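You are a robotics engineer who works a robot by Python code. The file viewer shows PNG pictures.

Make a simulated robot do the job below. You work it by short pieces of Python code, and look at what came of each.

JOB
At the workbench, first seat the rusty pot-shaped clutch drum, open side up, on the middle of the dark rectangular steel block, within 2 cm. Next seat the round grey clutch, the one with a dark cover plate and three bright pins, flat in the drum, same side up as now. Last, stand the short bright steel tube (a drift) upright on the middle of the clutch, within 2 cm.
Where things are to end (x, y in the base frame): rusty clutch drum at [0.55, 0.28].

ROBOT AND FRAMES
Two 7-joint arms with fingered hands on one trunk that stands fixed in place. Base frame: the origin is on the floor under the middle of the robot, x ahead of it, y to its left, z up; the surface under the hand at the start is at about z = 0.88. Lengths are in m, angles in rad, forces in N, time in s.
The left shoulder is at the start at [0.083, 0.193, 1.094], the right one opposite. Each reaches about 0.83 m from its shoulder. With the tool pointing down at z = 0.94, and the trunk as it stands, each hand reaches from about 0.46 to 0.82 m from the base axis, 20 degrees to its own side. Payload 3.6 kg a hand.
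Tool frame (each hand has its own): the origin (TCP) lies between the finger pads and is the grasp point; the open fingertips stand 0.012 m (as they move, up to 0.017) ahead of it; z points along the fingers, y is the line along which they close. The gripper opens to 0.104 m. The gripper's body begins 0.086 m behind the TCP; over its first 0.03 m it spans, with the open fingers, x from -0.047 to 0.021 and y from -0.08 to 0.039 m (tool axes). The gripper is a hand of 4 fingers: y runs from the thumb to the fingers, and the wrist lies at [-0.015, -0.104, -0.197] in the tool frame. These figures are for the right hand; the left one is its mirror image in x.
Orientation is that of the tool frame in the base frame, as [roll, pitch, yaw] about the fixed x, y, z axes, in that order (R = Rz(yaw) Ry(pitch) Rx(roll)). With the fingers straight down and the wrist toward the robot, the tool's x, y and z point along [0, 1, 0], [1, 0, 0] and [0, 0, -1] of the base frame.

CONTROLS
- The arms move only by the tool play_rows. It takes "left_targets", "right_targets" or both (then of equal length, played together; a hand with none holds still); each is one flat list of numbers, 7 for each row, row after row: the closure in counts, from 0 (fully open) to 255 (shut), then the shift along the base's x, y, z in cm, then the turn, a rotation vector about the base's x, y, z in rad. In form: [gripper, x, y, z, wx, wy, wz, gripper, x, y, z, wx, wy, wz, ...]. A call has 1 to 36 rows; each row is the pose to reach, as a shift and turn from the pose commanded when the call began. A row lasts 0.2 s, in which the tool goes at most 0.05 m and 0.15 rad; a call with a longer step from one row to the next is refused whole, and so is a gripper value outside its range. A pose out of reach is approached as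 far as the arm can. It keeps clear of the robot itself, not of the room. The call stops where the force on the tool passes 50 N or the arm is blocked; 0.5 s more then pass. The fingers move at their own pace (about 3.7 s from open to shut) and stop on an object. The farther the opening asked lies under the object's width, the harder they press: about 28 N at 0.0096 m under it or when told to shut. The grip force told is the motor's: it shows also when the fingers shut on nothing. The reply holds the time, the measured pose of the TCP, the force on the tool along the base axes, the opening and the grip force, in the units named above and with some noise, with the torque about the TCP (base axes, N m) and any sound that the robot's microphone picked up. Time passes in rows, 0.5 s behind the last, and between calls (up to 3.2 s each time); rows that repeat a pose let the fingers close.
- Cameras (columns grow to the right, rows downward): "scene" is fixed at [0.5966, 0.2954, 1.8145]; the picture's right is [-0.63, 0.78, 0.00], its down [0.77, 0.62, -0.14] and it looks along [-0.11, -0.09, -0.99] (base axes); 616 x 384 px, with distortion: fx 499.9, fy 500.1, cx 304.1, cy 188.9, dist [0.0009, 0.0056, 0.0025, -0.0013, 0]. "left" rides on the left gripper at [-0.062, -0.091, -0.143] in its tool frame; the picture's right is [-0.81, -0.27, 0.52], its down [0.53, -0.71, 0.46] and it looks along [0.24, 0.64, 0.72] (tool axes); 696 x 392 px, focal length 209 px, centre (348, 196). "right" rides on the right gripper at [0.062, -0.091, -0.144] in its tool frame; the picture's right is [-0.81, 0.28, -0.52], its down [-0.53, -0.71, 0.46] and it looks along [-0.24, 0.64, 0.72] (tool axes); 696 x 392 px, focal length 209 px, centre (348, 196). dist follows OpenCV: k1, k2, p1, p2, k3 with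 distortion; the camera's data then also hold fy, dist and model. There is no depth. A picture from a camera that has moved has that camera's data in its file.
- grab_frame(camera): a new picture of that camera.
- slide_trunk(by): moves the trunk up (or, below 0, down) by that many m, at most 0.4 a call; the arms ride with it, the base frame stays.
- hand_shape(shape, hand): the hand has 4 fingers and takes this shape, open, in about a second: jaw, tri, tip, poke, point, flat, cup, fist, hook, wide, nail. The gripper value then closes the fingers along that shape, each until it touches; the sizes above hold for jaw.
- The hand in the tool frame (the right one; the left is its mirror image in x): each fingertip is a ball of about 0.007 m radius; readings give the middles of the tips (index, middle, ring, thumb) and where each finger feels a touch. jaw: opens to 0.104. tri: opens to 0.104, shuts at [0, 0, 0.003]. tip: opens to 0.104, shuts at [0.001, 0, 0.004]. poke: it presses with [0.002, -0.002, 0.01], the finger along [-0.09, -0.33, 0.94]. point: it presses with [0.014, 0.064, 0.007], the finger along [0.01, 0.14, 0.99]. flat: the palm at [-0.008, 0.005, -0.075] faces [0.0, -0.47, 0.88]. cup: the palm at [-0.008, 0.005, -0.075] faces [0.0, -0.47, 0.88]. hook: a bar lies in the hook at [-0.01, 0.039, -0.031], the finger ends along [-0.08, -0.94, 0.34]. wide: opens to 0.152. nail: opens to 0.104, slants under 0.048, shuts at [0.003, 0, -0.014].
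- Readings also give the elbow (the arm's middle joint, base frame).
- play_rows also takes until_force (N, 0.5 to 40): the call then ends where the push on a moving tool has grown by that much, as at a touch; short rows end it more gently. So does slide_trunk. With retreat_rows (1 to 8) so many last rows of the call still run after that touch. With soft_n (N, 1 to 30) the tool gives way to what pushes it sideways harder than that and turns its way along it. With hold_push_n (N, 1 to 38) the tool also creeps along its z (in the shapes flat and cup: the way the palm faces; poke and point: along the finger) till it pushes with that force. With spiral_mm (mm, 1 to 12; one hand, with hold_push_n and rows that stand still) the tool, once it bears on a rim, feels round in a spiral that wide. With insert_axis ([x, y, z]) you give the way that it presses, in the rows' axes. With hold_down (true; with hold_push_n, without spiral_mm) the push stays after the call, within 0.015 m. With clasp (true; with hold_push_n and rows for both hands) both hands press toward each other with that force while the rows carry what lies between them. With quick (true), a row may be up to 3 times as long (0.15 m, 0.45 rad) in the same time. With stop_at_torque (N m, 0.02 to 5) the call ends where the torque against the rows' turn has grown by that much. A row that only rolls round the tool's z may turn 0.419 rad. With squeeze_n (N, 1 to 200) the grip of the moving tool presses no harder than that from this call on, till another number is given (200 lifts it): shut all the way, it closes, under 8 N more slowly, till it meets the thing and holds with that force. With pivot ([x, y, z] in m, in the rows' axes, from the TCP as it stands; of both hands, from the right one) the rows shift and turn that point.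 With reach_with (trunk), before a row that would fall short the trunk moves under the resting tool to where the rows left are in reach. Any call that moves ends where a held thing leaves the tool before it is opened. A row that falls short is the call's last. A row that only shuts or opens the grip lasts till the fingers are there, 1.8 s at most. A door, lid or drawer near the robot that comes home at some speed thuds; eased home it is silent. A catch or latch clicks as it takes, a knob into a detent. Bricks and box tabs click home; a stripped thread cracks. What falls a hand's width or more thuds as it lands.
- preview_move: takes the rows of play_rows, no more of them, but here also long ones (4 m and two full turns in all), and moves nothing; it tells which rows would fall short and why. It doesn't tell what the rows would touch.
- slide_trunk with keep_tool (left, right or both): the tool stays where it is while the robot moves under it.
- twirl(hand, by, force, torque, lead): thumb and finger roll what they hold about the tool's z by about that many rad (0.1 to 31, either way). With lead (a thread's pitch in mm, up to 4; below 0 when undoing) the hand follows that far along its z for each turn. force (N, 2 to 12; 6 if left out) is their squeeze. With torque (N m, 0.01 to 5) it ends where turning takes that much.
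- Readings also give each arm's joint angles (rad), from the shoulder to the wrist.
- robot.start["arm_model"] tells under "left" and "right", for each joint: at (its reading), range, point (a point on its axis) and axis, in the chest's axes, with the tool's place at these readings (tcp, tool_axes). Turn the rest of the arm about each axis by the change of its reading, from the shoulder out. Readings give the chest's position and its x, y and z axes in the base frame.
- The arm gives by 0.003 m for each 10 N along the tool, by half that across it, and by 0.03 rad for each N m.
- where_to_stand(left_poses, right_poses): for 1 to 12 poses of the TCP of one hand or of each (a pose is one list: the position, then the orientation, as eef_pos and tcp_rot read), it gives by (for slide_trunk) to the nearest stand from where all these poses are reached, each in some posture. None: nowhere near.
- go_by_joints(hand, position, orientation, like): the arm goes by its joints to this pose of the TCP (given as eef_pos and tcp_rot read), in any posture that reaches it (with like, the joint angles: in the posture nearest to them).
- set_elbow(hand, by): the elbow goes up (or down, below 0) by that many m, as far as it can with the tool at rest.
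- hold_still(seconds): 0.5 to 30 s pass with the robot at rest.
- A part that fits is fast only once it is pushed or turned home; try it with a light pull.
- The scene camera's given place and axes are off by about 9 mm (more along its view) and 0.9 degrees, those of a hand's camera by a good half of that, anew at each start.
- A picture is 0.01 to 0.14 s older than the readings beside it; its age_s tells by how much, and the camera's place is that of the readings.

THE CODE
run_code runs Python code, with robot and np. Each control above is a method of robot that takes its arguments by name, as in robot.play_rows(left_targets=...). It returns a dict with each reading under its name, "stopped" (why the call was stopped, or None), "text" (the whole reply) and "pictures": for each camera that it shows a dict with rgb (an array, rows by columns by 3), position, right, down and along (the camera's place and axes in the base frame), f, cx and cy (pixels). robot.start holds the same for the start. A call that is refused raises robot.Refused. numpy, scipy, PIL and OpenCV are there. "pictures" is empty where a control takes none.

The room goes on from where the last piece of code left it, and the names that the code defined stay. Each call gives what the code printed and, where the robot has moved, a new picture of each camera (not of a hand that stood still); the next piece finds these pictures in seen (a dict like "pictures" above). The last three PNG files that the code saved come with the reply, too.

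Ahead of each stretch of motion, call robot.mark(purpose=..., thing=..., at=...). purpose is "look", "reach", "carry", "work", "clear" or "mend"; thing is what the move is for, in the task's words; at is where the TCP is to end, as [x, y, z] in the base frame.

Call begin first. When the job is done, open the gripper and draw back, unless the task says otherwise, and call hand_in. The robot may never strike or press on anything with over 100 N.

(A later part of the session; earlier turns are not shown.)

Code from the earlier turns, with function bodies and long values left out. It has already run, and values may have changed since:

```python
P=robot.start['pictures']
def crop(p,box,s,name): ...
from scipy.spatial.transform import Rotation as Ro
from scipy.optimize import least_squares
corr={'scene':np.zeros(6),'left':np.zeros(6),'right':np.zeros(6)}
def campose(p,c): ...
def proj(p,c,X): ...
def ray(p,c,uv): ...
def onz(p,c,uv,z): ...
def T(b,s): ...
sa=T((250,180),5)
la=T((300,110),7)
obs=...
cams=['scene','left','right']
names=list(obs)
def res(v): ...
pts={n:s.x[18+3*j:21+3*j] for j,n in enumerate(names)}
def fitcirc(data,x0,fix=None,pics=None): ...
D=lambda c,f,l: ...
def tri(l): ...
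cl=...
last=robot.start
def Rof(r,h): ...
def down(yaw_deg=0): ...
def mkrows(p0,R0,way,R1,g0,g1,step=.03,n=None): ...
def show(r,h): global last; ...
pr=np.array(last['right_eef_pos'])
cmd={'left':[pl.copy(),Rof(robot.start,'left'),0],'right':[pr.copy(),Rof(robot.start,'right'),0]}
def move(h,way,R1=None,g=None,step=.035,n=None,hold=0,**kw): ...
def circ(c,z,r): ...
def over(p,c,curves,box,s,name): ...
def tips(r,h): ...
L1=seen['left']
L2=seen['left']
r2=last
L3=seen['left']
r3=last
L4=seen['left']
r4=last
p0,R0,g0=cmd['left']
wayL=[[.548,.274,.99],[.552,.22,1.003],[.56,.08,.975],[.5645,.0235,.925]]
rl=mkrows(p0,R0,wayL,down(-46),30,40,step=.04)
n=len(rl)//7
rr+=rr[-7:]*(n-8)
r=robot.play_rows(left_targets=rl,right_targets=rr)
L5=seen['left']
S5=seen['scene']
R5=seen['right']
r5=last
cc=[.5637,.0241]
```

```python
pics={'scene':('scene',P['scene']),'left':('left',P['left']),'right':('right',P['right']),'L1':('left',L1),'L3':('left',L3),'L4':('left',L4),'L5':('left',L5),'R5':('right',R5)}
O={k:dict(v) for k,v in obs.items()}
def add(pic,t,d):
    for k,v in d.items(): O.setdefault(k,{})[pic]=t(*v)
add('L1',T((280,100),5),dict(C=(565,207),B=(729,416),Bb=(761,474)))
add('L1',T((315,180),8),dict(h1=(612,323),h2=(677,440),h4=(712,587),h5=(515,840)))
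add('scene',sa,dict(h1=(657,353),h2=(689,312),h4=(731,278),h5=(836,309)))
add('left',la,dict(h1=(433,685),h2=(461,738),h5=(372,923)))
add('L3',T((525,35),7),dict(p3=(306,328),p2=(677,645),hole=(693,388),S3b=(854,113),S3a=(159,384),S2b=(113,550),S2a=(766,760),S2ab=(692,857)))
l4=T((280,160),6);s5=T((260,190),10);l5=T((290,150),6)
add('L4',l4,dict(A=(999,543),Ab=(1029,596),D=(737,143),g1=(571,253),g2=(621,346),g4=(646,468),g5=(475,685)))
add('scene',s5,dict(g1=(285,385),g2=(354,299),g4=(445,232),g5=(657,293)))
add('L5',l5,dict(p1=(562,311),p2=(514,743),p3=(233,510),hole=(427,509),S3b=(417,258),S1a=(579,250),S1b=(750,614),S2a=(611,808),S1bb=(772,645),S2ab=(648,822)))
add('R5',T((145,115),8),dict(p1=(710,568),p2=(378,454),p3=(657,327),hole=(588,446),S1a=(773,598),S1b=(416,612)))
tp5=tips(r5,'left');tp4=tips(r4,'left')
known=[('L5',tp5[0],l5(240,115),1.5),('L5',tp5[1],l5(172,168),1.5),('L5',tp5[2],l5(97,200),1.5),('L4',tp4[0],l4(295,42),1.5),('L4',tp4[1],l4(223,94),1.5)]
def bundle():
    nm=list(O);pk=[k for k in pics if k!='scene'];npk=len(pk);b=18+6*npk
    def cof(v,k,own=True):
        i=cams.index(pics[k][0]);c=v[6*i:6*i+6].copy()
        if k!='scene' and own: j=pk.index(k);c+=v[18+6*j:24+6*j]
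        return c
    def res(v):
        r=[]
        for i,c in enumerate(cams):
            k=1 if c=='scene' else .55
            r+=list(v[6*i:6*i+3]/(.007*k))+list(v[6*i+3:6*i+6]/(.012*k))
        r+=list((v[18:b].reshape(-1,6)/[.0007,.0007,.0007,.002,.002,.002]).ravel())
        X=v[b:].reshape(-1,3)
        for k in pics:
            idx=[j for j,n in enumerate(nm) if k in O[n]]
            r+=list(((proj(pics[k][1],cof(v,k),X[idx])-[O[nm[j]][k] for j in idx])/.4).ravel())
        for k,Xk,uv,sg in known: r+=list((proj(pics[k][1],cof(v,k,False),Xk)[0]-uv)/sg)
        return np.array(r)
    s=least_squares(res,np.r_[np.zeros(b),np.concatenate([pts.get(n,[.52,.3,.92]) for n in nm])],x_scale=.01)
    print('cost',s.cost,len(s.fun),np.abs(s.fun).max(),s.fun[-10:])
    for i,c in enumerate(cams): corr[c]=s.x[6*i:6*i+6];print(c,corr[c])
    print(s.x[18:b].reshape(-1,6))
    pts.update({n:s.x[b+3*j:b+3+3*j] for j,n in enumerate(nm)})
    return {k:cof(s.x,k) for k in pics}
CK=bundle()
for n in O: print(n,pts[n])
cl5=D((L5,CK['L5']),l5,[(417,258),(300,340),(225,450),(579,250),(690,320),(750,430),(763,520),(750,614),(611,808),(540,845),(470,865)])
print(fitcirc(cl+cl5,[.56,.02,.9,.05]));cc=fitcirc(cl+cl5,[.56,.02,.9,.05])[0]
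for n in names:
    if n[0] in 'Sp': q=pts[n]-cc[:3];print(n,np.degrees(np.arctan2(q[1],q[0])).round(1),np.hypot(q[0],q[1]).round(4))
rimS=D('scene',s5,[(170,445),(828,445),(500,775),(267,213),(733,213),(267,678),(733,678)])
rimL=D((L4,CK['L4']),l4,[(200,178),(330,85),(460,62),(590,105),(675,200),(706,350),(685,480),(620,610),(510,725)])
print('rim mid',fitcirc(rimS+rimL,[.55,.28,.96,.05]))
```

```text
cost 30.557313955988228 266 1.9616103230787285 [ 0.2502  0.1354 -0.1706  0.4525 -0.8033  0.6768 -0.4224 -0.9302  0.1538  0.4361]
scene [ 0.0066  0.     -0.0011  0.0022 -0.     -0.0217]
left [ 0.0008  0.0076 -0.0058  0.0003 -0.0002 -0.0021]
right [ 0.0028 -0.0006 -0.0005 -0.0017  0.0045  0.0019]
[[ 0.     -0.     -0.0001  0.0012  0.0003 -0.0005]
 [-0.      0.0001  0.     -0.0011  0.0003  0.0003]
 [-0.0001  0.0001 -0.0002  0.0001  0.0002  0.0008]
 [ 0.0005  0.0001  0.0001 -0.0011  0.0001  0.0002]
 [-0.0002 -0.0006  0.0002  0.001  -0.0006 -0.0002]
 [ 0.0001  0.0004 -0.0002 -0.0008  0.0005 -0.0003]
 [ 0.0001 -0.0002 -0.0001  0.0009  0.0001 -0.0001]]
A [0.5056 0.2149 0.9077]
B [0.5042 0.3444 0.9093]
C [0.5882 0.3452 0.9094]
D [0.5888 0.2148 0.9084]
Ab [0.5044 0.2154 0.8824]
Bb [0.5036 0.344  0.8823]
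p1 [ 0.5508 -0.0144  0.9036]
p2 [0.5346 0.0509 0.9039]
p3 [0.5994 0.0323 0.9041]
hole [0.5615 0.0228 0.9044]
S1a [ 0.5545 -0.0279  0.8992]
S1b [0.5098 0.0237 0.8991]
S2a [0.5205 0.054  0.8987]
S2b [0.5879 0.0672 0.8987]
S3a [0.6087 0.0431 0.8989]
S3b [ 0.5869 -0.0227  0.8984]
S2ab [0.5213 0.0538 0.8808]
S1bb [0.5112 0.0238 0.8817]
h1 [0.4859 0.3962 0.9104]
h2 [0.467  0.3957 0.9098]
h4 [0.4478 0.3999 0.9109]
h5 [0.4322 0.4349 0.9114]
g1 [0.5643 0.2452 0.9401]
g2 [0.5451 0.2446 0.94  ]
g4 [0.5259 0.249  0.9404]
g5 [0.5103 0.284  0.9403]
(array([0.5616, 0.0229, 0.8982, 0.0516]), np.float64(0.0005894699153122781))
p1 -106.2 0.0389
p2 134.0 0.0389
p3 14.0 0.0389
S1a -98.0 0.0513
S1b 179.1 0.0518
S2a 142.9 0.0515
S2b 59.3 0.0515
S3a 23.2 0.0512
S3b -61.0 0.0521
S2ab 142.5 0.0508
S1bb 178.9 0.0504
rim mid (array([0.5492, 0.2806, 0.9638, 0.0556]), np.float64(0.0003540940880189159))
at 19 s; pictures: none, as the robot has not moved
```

```python
robot.mark(purpose='reach',thing='grey clutch',at=[.560,.0224,.8955])
tg=cmd['left'][0]+[-.0034,-.0016,-.0336]
r=move('left',[tg],g=52,step=.015)
z=r['left_eef_pos'][2]
if abs(z-.8955)<.002 and abs(r['left_contact_force'][2])<3:
    r=move('left',[tg],g=110,n=3,hold=1,squeeze_n=20)
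```

```text
t 20.5 stopped None
  left_eef_pos [0.5607, 0.0218, 0.8941]
  left_tcp_rot [-3.141, -0.005, 0.775]
  left_contact_force [0.9, 0.2, 0.4]
  left_moment [0.0, 0.01, -0.02]
  left_finger_gap 0.1229
  left_gripper_force 0.0
  left_shape wide
  left_fingertips [[-0.0061, 0.0651, -0.0025], [0.011, 0.0675, -0.0018], [0.0282, 0.068, -0.0055], [0.0004, -0.0641, -0.0016]]
  left_joint angles [-0.686, 2.56, 1.147, 1.775, 1.482, -0.682, 0.485]
  left_elbow [0.3499, 0.3417, 1.1703]
  left joints allow a turn about the tool's z of [0.524, -0.349]
t 22.4 stopped None
  left_eef_pos [0.5613, 0.0211, 0.8955]
  left_tcp_rot [-3.139, -0.004, 0.772]
  left_contact_force [1.4, -0.8, 1.4]
  left_mean force [-0.16, 0.22, 0.77]
  left_moment [0.04, 0.0, -0.04]
  left_finger_gap 0.0918
  left_gripper_force 14.7
  left_shape wide
  left_fingertips [[-0.0058, 0.055, 0.0023], [0.0111, 0.0552, 0.0032], [0.0279, 0.0489, -0.0001], [0.0006, -0.0562, 0.0009]]
  left_touch [[-0.0063, 0.0498, -0.0046], [0.0107, 0.0501, 0.0026], [0.0251, 0.0439, 0.0001], [-0.0008, -0.05, -0.004]]
  left_joint angles [-0.684, 2.564, 1.15, 1.77, 1.492, -0.686, 0.476]
  left_elbow [0.3484, 0.3374, 1.1713]
  right_mean force [-0.06, -0.01, 0.04]
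  left joints allow a turn about the tool's z of [0.524, -0.349]
at 22 s; pictures: scene, left
```

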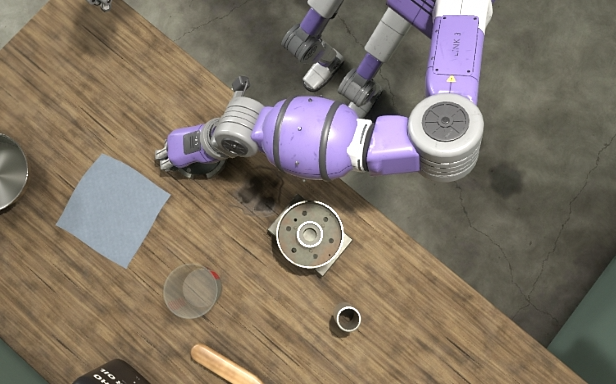

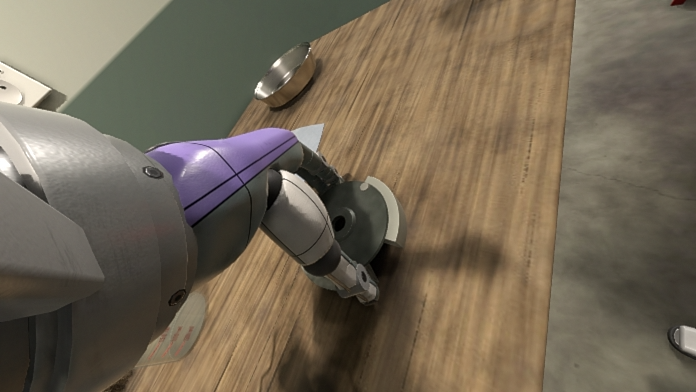

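```python
L6=seen['left'];r6=last
robot.mark(purpose='carry',thing='grey clutch',at=[.549,.279,.975])
r=move('left',[tg+[0,.002,.03]],step=.015)
L7=robot.grab_frame(camera='left')['pictures']['left'];r7=last
R7=robot.grab_frame(camera='right')['pictures']['right']
crop(L6,(285,150,425,320),6,'a.png');crop(L7,(285,150,425,320),6,'b.png');crop(R7,(135,105,285,215),7,'c.png')
```

```text
t 23.6 stopped stopped in row 4 (left hand): the held thing left the tool; the commanded pose is now the measured one
  left_eef_pos [0.5595, 0.0235, 0.9253]
  left_tcp_rot [3.141, -0.006, 0.773]
  left_contact_force [-1.3, 0.1, -0.1]
  left_moment [0.03, -0.03, 0.01]
  left_finger_gap 0.0845
  left_gripper_force 0.0
  left_shape wide
  left_fingertips [[-0.0063, 0.0487, 0.0035], [0.0113, 0.0497, 0.0041], [0.0283, 0.05, 0.0002], [-0.0006, -0.0507, 0.0032]]
  left_joint angles [-0.632, 2.546, 1.173, 1.775, 1.566, -0.728, 0.435]
  left_elbow [0.3418, 0.3465, 1.1835]
  left joints allow a turn about the tool's z of [0.524, -0.349]
  stopped in row 4 (left hand) the held thing left the tool; the commanded pose is now the measured one
at 24 s; pictures: scene, left, a.png, b.png, c.png
```

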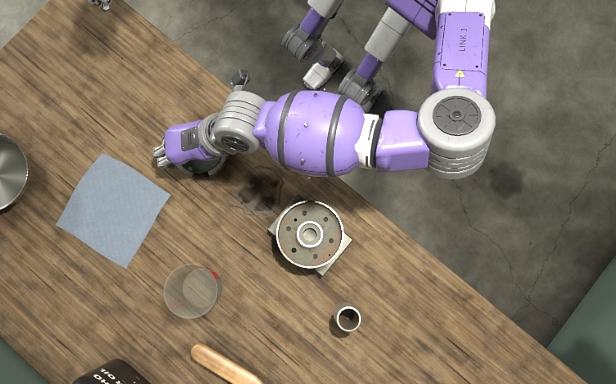

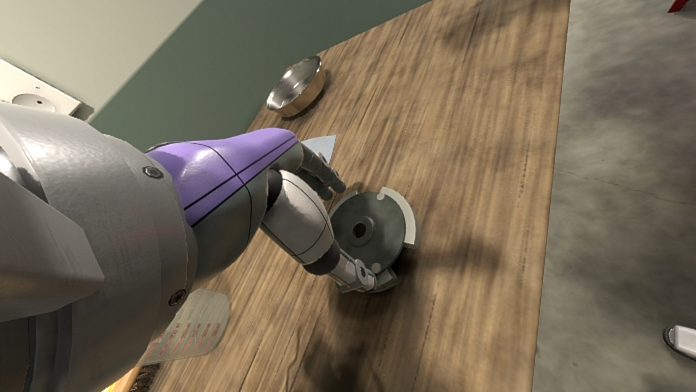

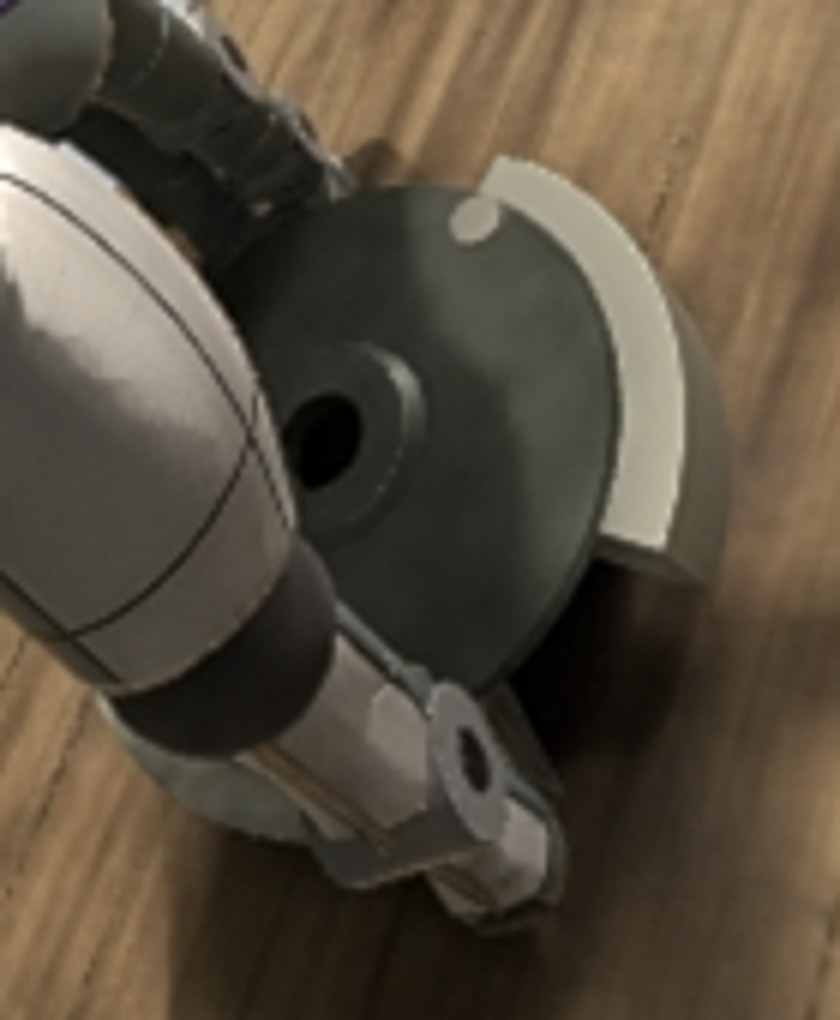

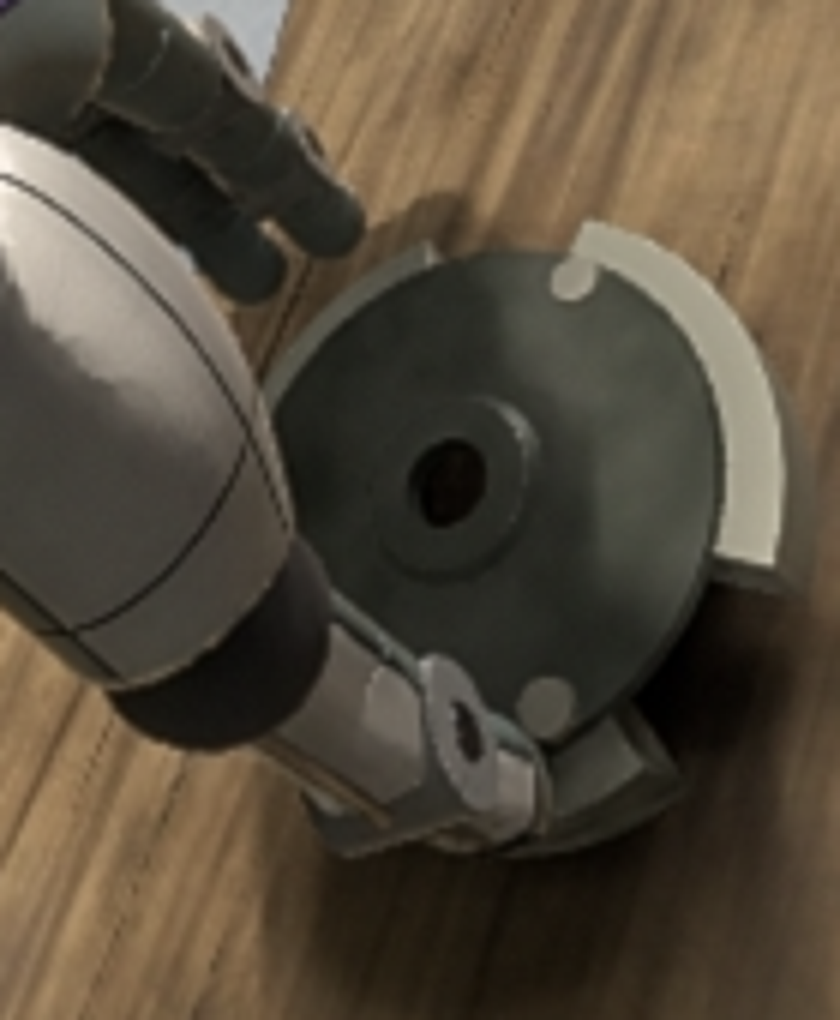

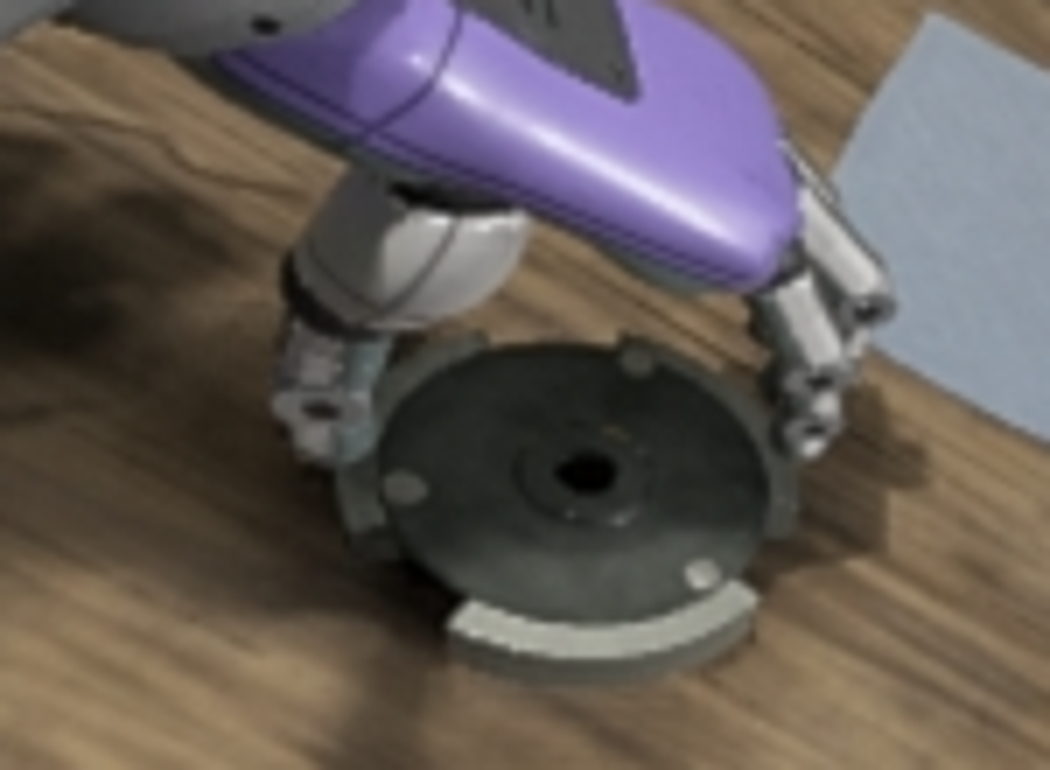

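```python
print(r7['text'][-300:])
t=T((285,150),6)
for nm_,Lp,rr_,d in [('L6',L6,r6,dict(p1=(475,218),hole=(322,441),S1a=(500,154),S1b=(665,548),S1bb=(708,590))),('L7',L7,r7,dict(p1=(574,278),p2=(547,707),hole=(448,482),S1a=(587,218),S1b=(775,567),S2a=(648,763),S3b=(427,240)))]:
    for k,uv in d.items():
        X=onz(Lp,corr['left'],t(*uv),pts[k][2]);print(nm_,k,X,X-pts[k],Rof(rr_,'left').inv().apply(X-rr_['left_eef_pos']))
```

```text
t the tool's z of: [0.524, -0.349]
trunk travel left (down, up): [-0.326, 0.21]
chest position: [0.0659, 0.0003, 1.1047]
chest axes: [[0.8392, 0.0, -0.5438], [0.0, 1.0, 0.0], [0.5438, 0.0, 0.8392]]
stopped in row 4 (left hand): the held thing left the tool; the commanded pose is now the measured one
L6 p1 [ 0.5509 -0.016   0.9036] [ 0.0002 -0.0016  0.    ] [-0.0333  0.0193 -0.0083]
L6 hole [0.561  0.0215 0.9044] [-0.0005 -0.0013  0.    ] [ 0.0001 -0.0005 -0.0089]
L6 S1a [ 0.5544 -0.0293  0.8992] [-0.0001 -0.0014  0.    ] [-0.0401  0.0313 -0.004 ]
L6 S1b [0.5101 0.0222 0.8991] [ 0.0002 -0.0015  0.    ] [-0.0359 -0.0365 -0.0036]
L6 S1bb [0.5106 0.0226 0.8817] [-0.0006 -0.0012  0.    ] [-0.0353 -0.0364  0.0138]
L7 p1 [ 0.5496 -0.018   0.9036] [-0.0011 -0.0036  0.    ] [-0.0362  0.0228  0.0215]
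L7 p2 [0.5298 0.0462 0.9039] [-0.0048 -0.0047  0.    ] [-0.0055 -0.037   0.0213]
L7 hole [0.558  0.0198 0.9044] [-0.0035 -0.003   0.    ] [-0.0038  0.0016  0.0209]
L7 S1a [ 0.5541 -0.0313  0.8992] [-0.0004 -0.0034  0.    ] [-0.0423  0.0354  0.0258]
L7 S1b [0.5069 0.0182 0.8991] [-0.003  -0.0055  0.    ] [-0.0415 -0.033   0.0259]
L7 S2a [0.5159 0.0481 0.8987] [-0.0046 -0.0059  0.    ] [-0.0142 -0.048   0.0265]
L7 S3b [ 0.5856 -0.0239  0.8984] [-0.0013 -0.0012  0.    ] [-0.0146  0.0521  0.0268]
at 24 s; pictures: none, as the robot has not moved
```

```python
robot.mark(purpose='mend',thing='grey clutch',at=[.556,.0176,.892])
p0=np.array(r7['left_eef_pos']);R0=Rof(r7,'left');R1=down(-43)
rv=(R1*R0.inv()).as_rotvec();d=np.array([-.37,-.59,-3.32])
rows=[]
for f,h in [(.2,0),(.5,.02),(.8,.08),(1,.2),(1,.42),(1,.68),(1,.9),(1,1)]:
    rows+=[52,d[0]*f,d[1]*f,d[2]*h]+list(rv*f)
r=robot.play_rows(left_targets=[float(x) for x in rows]);show(r,'left')
tg=p0+d/100;cmd['left']=[tg.copy(),R1,52]
L8=robot.grab_frame(camera='left')['pictures']['left']
c8=[.5581,.0195]
over(L8,corr['left'],[circ(c8,.8987,.0515),circ(c8,.9044,.007),tips(r,'left')],(285,150,425,330),6,'a.png')
print(Rof(r,'left').inv().apply(np.r_[c8,.8987]-r['left_eef_pos']))
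```

```text
t 25.6 stopped None
  left_eef_pos [0.5567, 0.0171, 0.8883]
  left_tcp_rot [3.141, 0.005, 0.819]
  left_contact_force [-0.3, -0.3, 0.5]
  left_moment [-0.03, -0.01, 0.0]
  left_finger_gap 0.1213
  left_gripper_force 0.1
  left_shape wide
  left_fingertips [[-0.006, 0.0668, -0.0022], [0.0112, 0.068, -0.0004], [0.0281, 0.0683, -0.0048], [-0.0006, -0.0684, -0.0026]]
  left_joint angles [-0.696, 2.564, 1.152, 1.799, 1.412, -0.698, 0.595]
  left_elbow [0.3505, 0.3421, 1.1652]
  left joints allow a turn about the tool's z of [0.524, -0.349]
[ 0.0027 -0.0006 -0.0104]
at 26 s; pictures: scene, left, a.png
```

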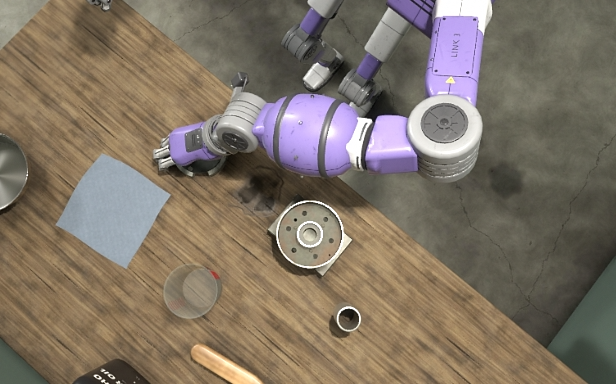

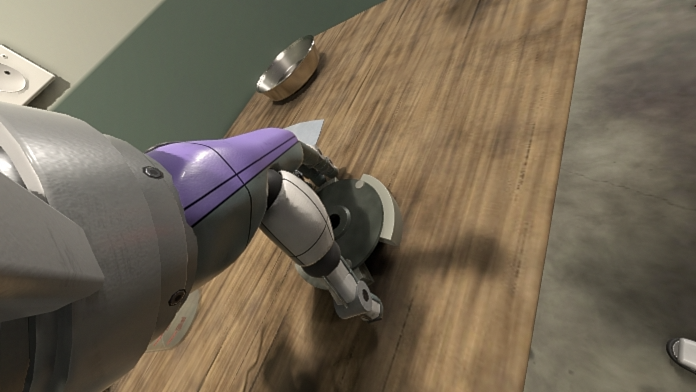

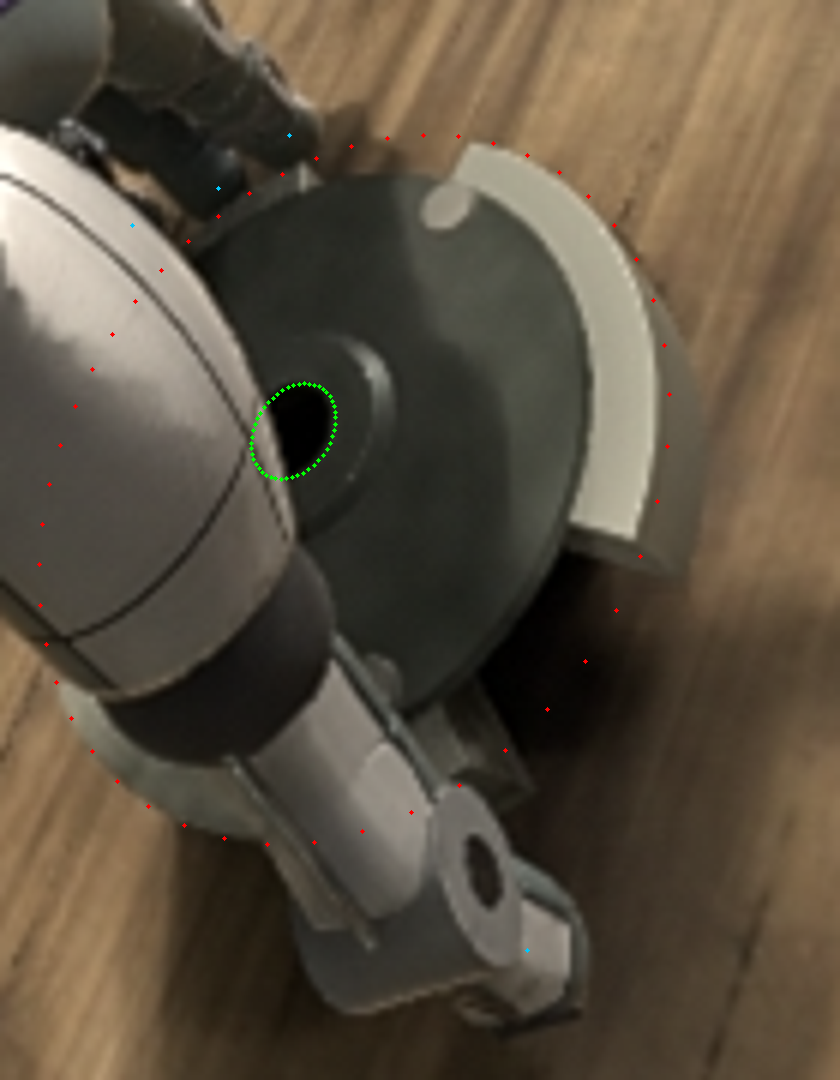

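```python
tg=tg+[0,0,.0012]
r=move('left',[tg],g=150,n=2,hold=4,squeeze_n=200)
```

```text
t 28.2 stopped None
  left_eef_pos [0.5574, 0.0188, 0.8916]
  left_tcp_rot [-3.141, 0.004, 0.821]
  left_contact_force [2.1, -0.7, 1.0]
  left_mean force [1.34, -0.98, 1.01]
  left_moment [0.08, 0.03, 0.08]
  left_finger_gap 0.0915
  left_gripper_force 28.4
  left_shape wide
  left_fingertips [[-0.0058, 0.0536, 0.0029], [0.011, 0.0538, 0.0047], [0.0282, 0.0491, -0.0001], [-0.0006, -0.0581, 0.0014]]
  left_touch [[-0.0059, 0.0495, -0.0007], [0.0115, 0.0498, 0.0042], [0.0252, 0.0439, -0.0003], [-0.0012, -0.051, -0.0064]]
  left_joint angles [-0.691, 2.564, 1.154, 1.798, 1.419, -0.703, 0.592]
  left_elbow [0.348, 0.3393, 1.1654]
  right_mean force [-0.12, -0.01, 0.27]
  left joints allow a turn about the tool's z of [0.524, -0.349]
at 28 s; pictures: scene, left
```

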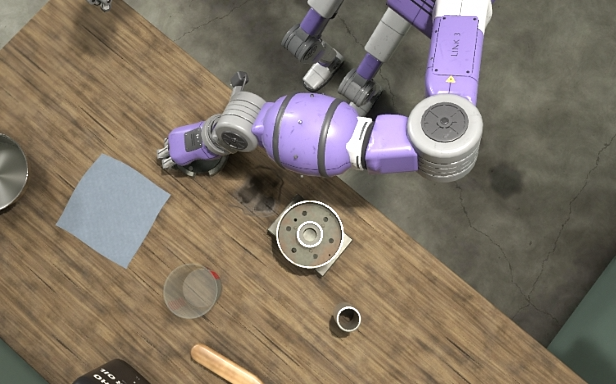

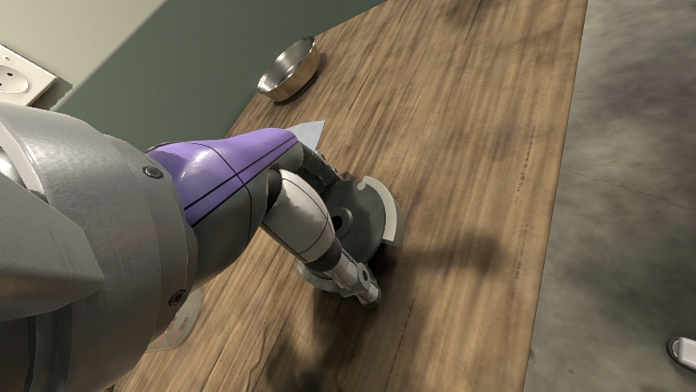

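```python
L9=seen['left'];r9=last
robot.mark(purpose='carry',thing='grey clutch',at=[.549,.279,.975])
r=move('left',[tg+[0,.001,.02]],n=6,hold=2)
L10=robot.grab_frame(camera='left')['pictures']['left'];r10=last
R10=robot.grab_frame(camera='right')['pictures']['right']
crop(L9,(285,150,425,320),6,'a.png');crop(L10,(285,150,425,320),6,'b.png');crop(R10,(135,105,285,215),7,'c.png')
```

```text
t 29.9 stopped None
  left_eef_pos [0.557, 0.0208, 0.9123]
  left_tcp_rot [3.141, 0.005, 0.819]
  left_contact_force [0.5, -0.4, -5.4]
  left_mean force [-0.04, 0.43, -6.26]
  left_moment [0.0, -0.02, -0.03]
  left_finger_gap 0.0915
  left_gripper_force 27.7
  left_shape wide
  left_fingertips [[-0.0058, 0.0536, 0.0029], [0.011, 0.0538, 0.0047], [0.0293, 0.0478, 0.0005], [-0.0001, -0.0572, 0.0025]]
  left_touch [[-0.0072, 0.0494, -0.0007], [0.0112, 0.0485, 0.0042], [0.0248, 0.0443, 0.0009], [-0.001, -0.0505, -0.0058]]
  left_joint angles [-0.668, 2.55, 1.192, 1.798, 1.471, -0.744, 0.553]
  left_elbow [0.3459, 0.3429, 1.1733]
  right_mean force [0.24, 0.07, 0.01]
  left joints allow a turn about the tool's z of [0.524, -0.349]
at 30 s; pictures: scene, left, a.png, b.png, c.png
```

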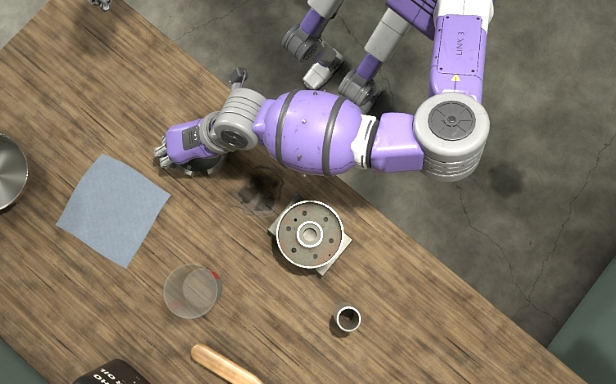

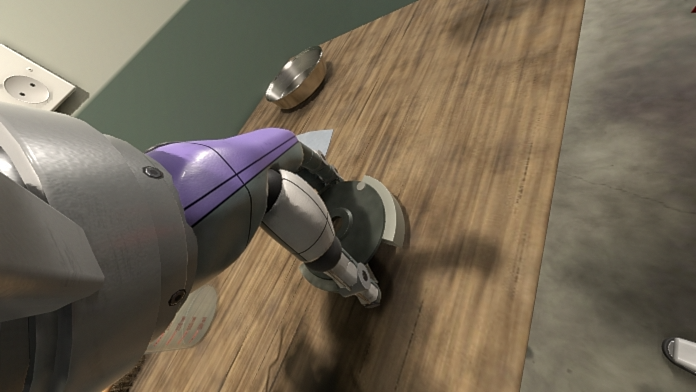

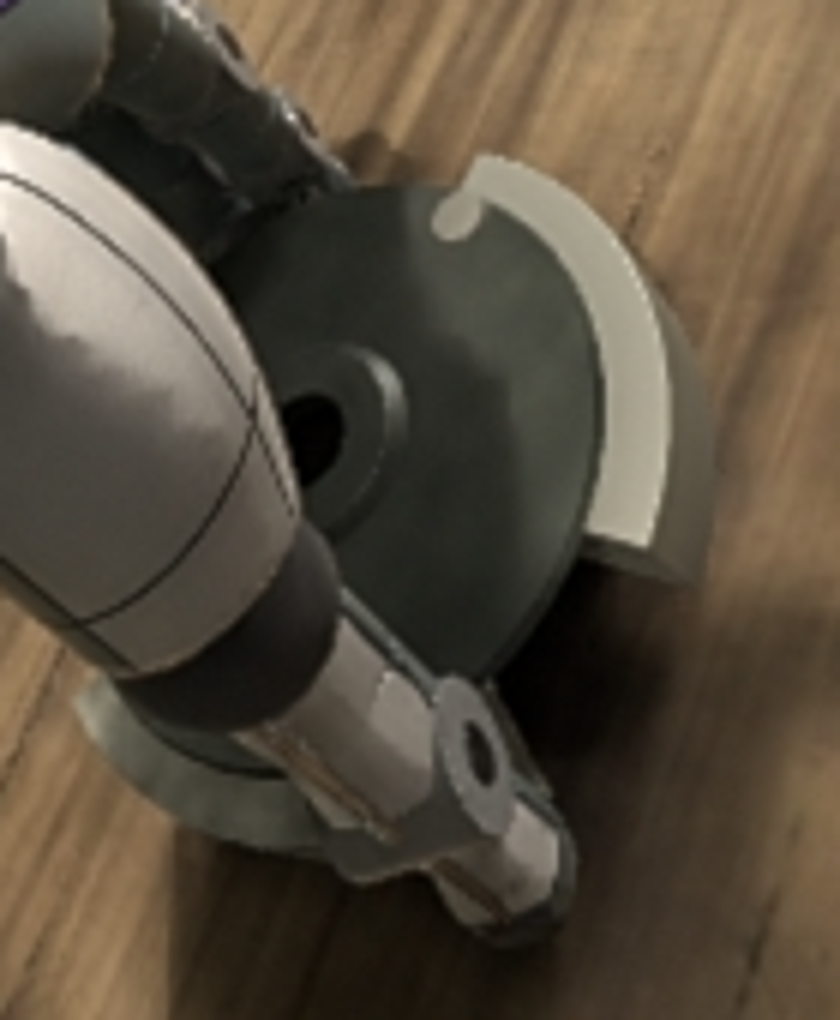

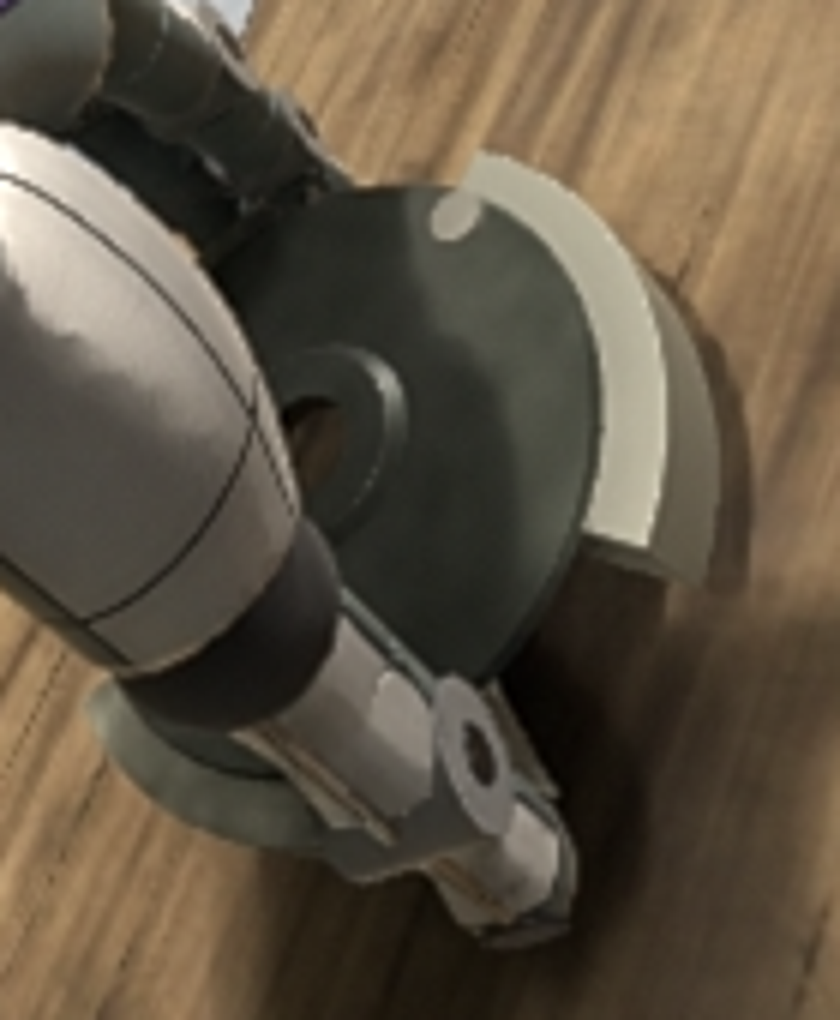

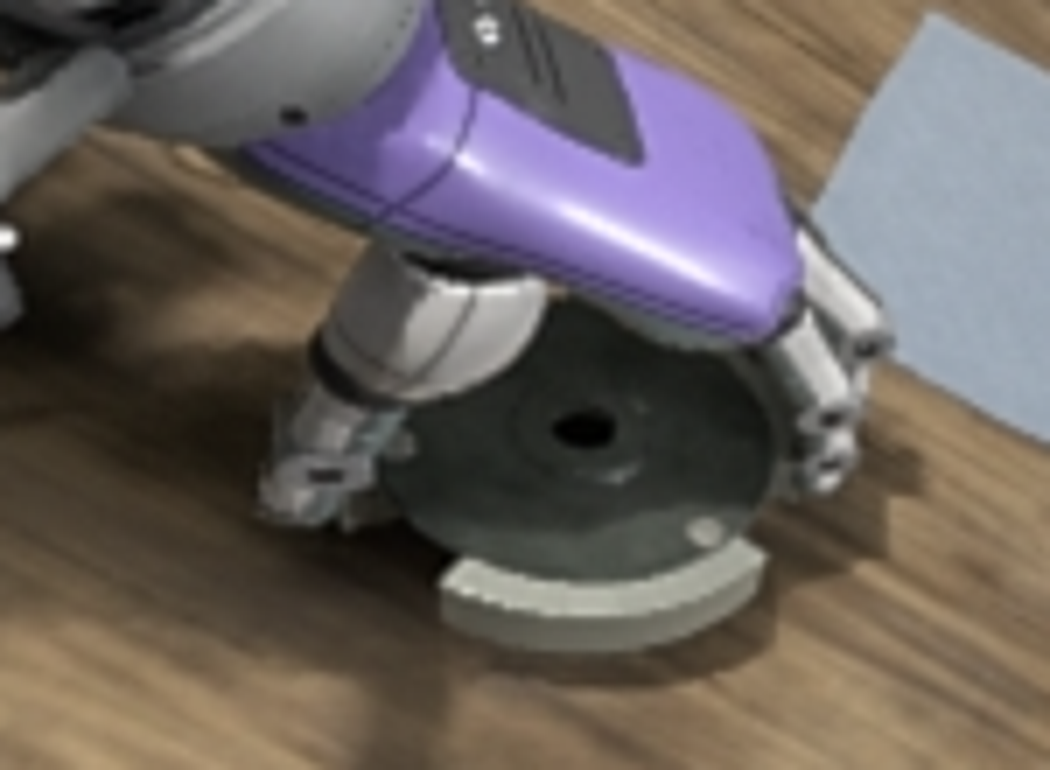

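```python
def pol(a,r,z): return np.array([r*np.cos(np.radians(a)),r*np.sin(np.radians(a)),z])
M=dict(S1a=pol(-97.3,.0515,0),S1b=pol(179,.0515,0),S2a=pol(142.8,.0515,0),S2b=pol(59,.0515,0),S3a=pol(22.8,.0515,0),S3b=pol(-61,.0515,0),S1bb=pol(179,.0512,-.0175),S2ab=pol(142.8,.0512,-.0175),p1=pol(-106,.0389,.005),p2=pol(134,.0389,.005),p3=pol(14,.0389,.005),hole=np.array([0,0,.0056]))
# camera in tool frame
def toolcam(L,r):
    R=Rof(r,'left').inv();return dict(position=R.apply(L['position']-r['left_eef_pos']),right=R.apply(L['right']),down=R.apply(L['down']),along=R.apply(L['along']))
tc=[toolcam(a,b) for a,b in [(P['left'],robot.start),(L2,r2),(L3,r3),(L4,r4),(L5,r5),(L6,r6),(L7,r7),(L9,r9),(L10,r10)]]
print(np.array([x['position'] for x in tc]))
TC={k:np.mean([x[k] for x in tc],0) for k in tc[0]};TC.update(f=209.2,cx=348,cy=196)
Rb=down(-46).inv()
def pnp(d,t):
    def rs(v):
        R=Ro.from_rotvec(v[3:])*Rb
        return np.concatenate([proj(TC,corr['left'],v[:3]+R.apply(M[k]))[0]-t(*uv) for k,uv in d.items()])
    s=least_squares(rs,[0,0,-.006,0,0,0],x_scale=.01);print(s.x[:3],np.degrees(s.x[3:]),np.abs(s.fun).max());return s.x
t=T((285,150),6)
v9=pnp(dict(S1a=(477,154),S1b=(648,547),S1bb=(692,588),S2b=(73,702),p1=(457,216),S2ab=(553,792)),t)
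v10=pnp(dict(S1a=(479,150),S1b=(647,547),S1bb=(701,586),S2b=(86,712),p1=(456,216),S2ab=(560,792)),t)
```

```text
[[-0.0629 -0.0922 -0.1449]
 [-0.0618 -0.0935 -0.1445]
 [-0.0621 -0.0921 -0.1443]
 [-0.0627 -0.0911 -0.1435]
 [-0.0629 -0.0899 -0.1436]
 [-0.0634 -0.0907 -0.143 ]
 [-0.062  -0.0904 -0.1424]
 [-0.0644 -0.0897 -0.1446]
 [-0.0631 -0.09   -0.1435]]
[ 0.0034 -0.0003 -0.0058] [-0.7147  0.4643 -0.8109] 0.35868149656948844
[ 0.0029 -0.0012 -0.0058] [ 0.136  -2.2212 -0.8448] 0.6497846671033471
at 30 s; pictures: none, as the robot has not moved
```

```python
r=move('left',[[.555,.045,.958],[.553,.135,.998],[.551,.225,1.0],[.5495,.2765,.989]],down(0),step=.024,hold=1)
L11=robot.grab_frame(camera='left')['pictures']['left'];r11=last
R11=robot.grab_frame(camera='right')['pictures']['right']
S11=robot.grab_frame(camera='scene')['pictures']['scene']
crop(L11,(285,150,445,330),6,'a.png');crop(S11,(260,190,360,285),10,'b.png');crop(R11,(0,0,150,120),7,'c.png')
```

```text
t 34.0 stopped None
  left_eef_pos [0.5515, 0.2776, 0.9882]
  left_tcp_rot [3.141, 0.006, 1.572]
  left_contact_force [0.6, 0.2, -5.8]
  left_moment [-0.06, 0.01, -0.02]
  left_finger_gap 0.0916
  left_gripper_force 28.0
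  left_shape wide
  left_fingertips [[-0.0058, 0.0536, 0.0029], [0.011, 0.0538, 0.0047], [0.0272, 0.0497, 0.0001], [-0.0001, -0.0572, 0.0025]]
  left_touch [[-0.0062, 0.0488, -0.0016], [0.0108, 0.0495, 0.0046], [0.025, 0.0436, 0.0001], [-0.0006, -0.0509, -0.0058]]
  left_joint angles [-0.344, 2.005, 1.07, 1.937, 1.384, -1.107, 0.845]
  left_elbow [0.2145, 0.4658, 1.1781]
  left joints allow a turn about the tool's z of [2.269, -1.745]
at 34 s; pictures: scene, left, a.png, b.png, c.png
```

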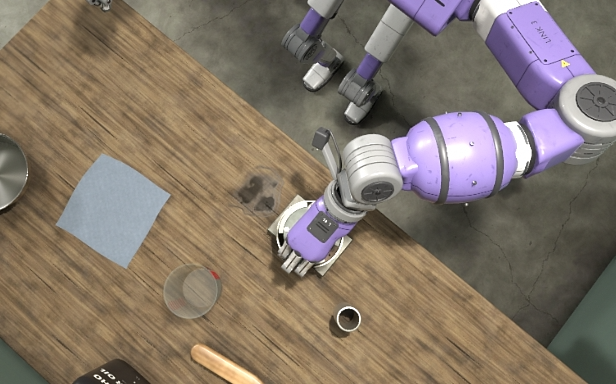

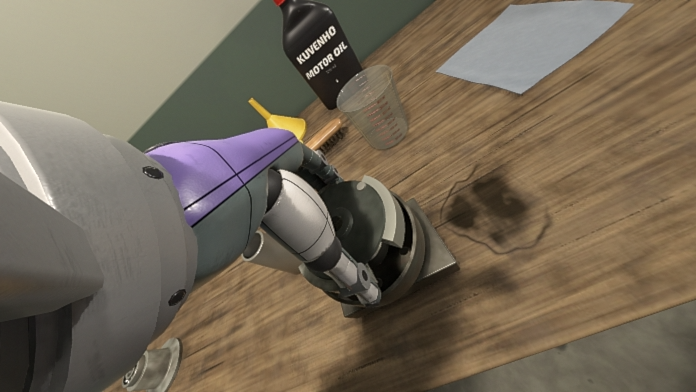

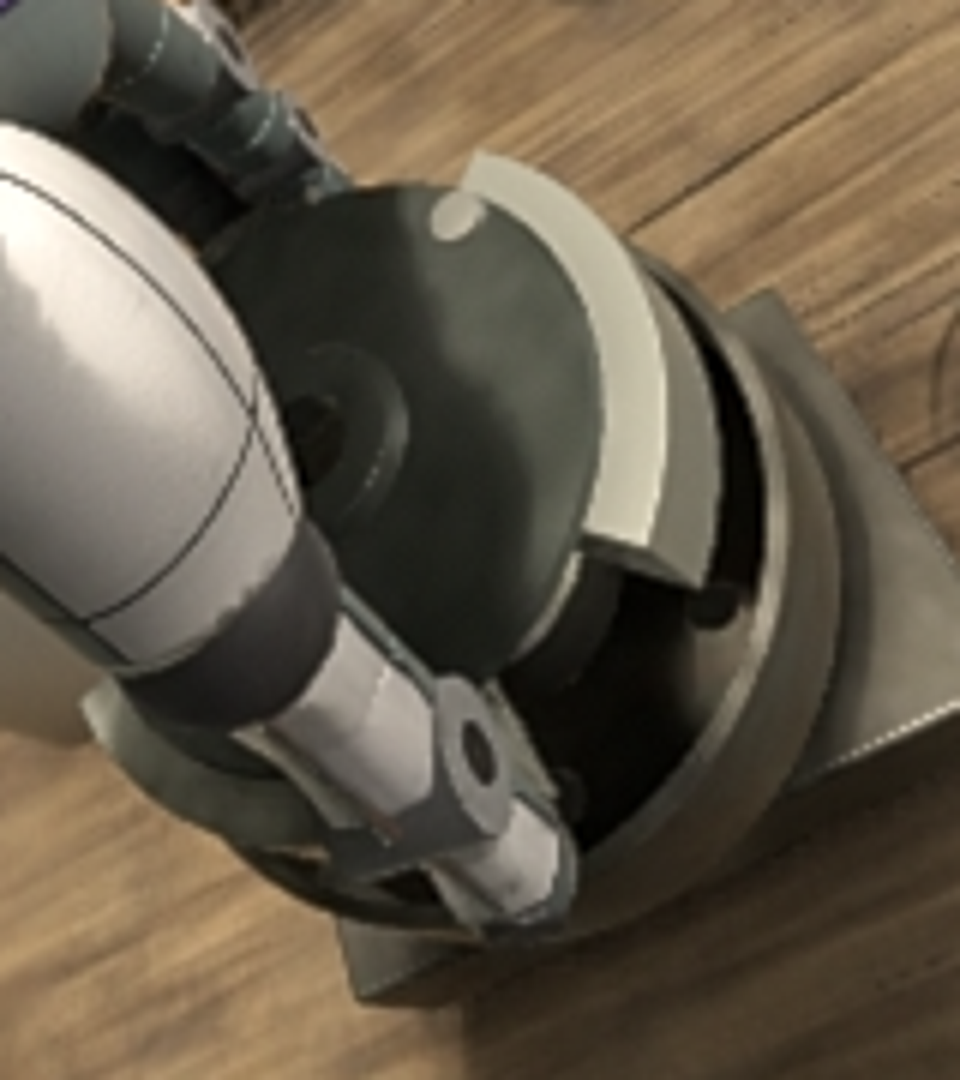

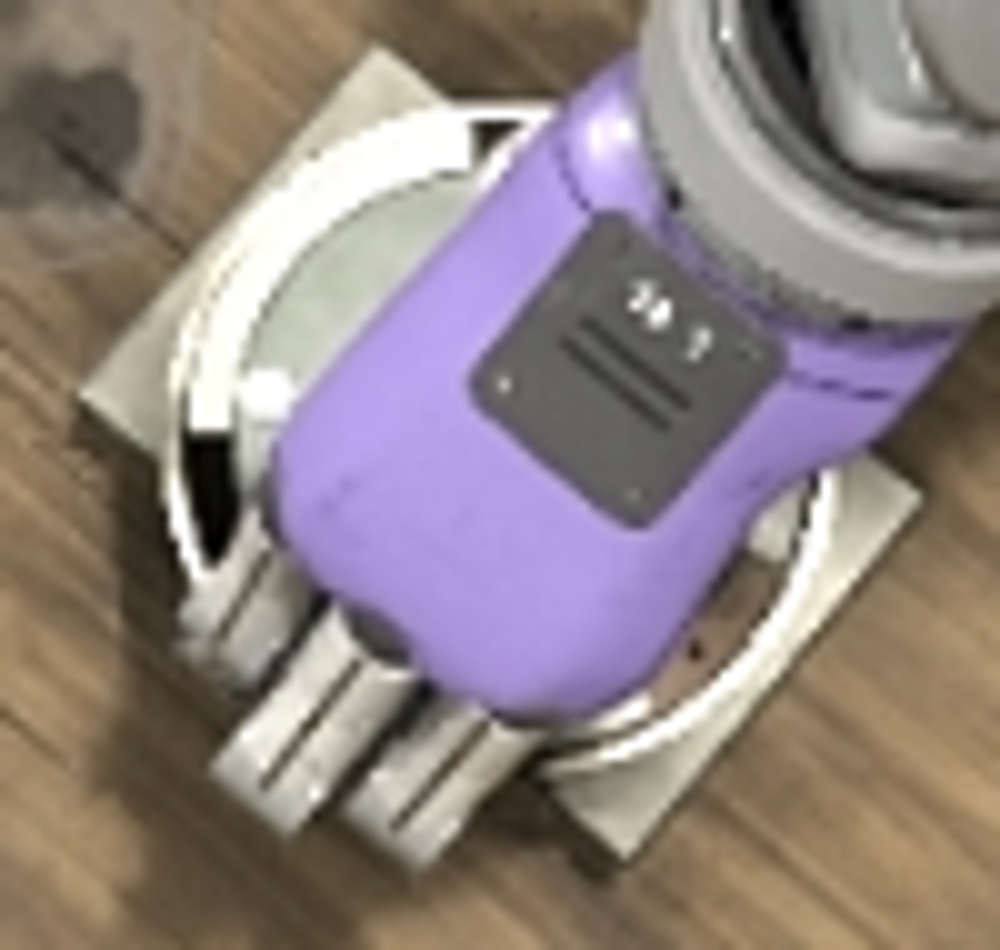

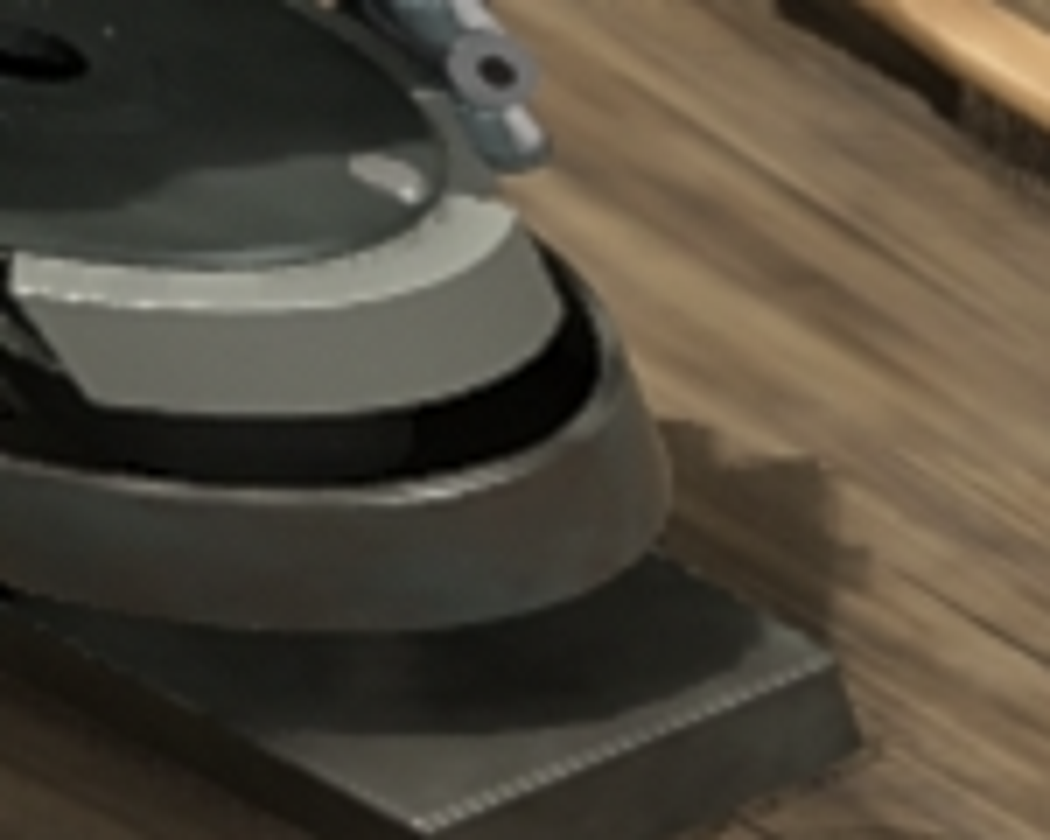

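```python
t=T((285,150),6);tr=T((0,0),7)
dL=dict(S1a=(479,150),S1b=(647,547),S1bb=(700,587),S2b=(80,708),p1=(456,216),S2ab=(558,792))
v11=pnp(dL,t)
kL=(L11,corr['left']);kR=(R11,corr['right']);kS=(S11,corr['scene'])
dS=dict(S1a=(189,431),p1=(267,394),S2b=(787,565));dR=dict(S1a=(516,208),S1b=(12,290),S1bb=(88,402),p1=(388,176))
def fitcl(views):
    def rs(v):
        R=Ro.from_rotvec(v[3:])*Ro.from_euler('z',46,degrees=True)
        return np.concatenate([proj(*k,v[:3]+R.apply(M[n]))[0]-tt(*uv) for k,tt,d in views for n,uv in d.items()])
    s=least_squares(rs,[.55,.28,.99,0,0,0],x_scale=.01);print(s.x[:3],np.degrees(s.x[3:]),np.abs(s.fun).max());return s.x
a=fitcl([(kL,t,dL)]);b=fitcl([(kL,t,dL),(kS,s5,dS),(kR,tr,dR)]);fitcl([(kS,s5,dS),(kR,tr,dR)])
inL=D(kL,t,[(655,275),(720,350),(757,430),(767,520),(752,615),(712,715),(655,795),(590,850)])
inR=D(kR,tr,[(40,458),(200,482),(340,487),(480,462),(570,415),(600,355),(575,285)])
inS=D(kS,s5,[(181,445),(817,445),(500,763),(275,221),(725,221),(275,670),(725,670)])
print(fitcirc(inL+inR+inS,[.55,.28,.96,.054]),fitcirc(inL,[.55,.28,.96,.054],{2:.9638,3:.054}),fitcirc(inR,[.55,.28,.96,.054],{2:.9638,3:.054}),fitcirc(inS,[.55,.28,.96,.054],{2:.9638}))
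for n,uv in dS.items():
    R=Ro.from_rotvec(b[3:])*Ro.from_euler('z',46,degrees=True);X=b[:3]+R.apply(M[n]);print(n,onz(*kS,s5(*uv),X[2])-R.apply(M[n]))
print(cmd['left'][0])
```

```text
[ 0.0029 -0.0011 -0.0062] [-0.1168 -1.3189 -0.7773] 0.5701777942992408
[0.5502 0.2798 0.9937] [-1.6088 -0.1323  0.7002] 0.5701781112900903
[0.5496 0.2798 0.9942] [-2.1093 -0.327   0.5735] 1.1941304521612892
[0.5493 0.2806 0.9928] [-2.8852 -0.2322  0.7166] 0.6108200502449748
(array([0.5489, 0.2801, 0.9653, 0.0541]), np.float64(0.00033275959455207377)) (array([0.5494, 0.2798, 0.9638, 0.054 ]), np.float64(0.00018678819815930078)) (array([0.5498, 0.2816, 0.9638, 0.054 ]), np.float64(0.00032523820752785833)) (array([0.5491, 0.2804, 0.9638, 0.0539]), np.float64(0.00010458608161253162))
S1a [0.5495 0.281  0.9942]
p1 [0.5497 0.2806 0.9942]
S2b [0.5494 0.2803 0.9942]
[0.5495 0.2765 0.989 ]
at 34 s; pictures: none, as the robot has not moved
```

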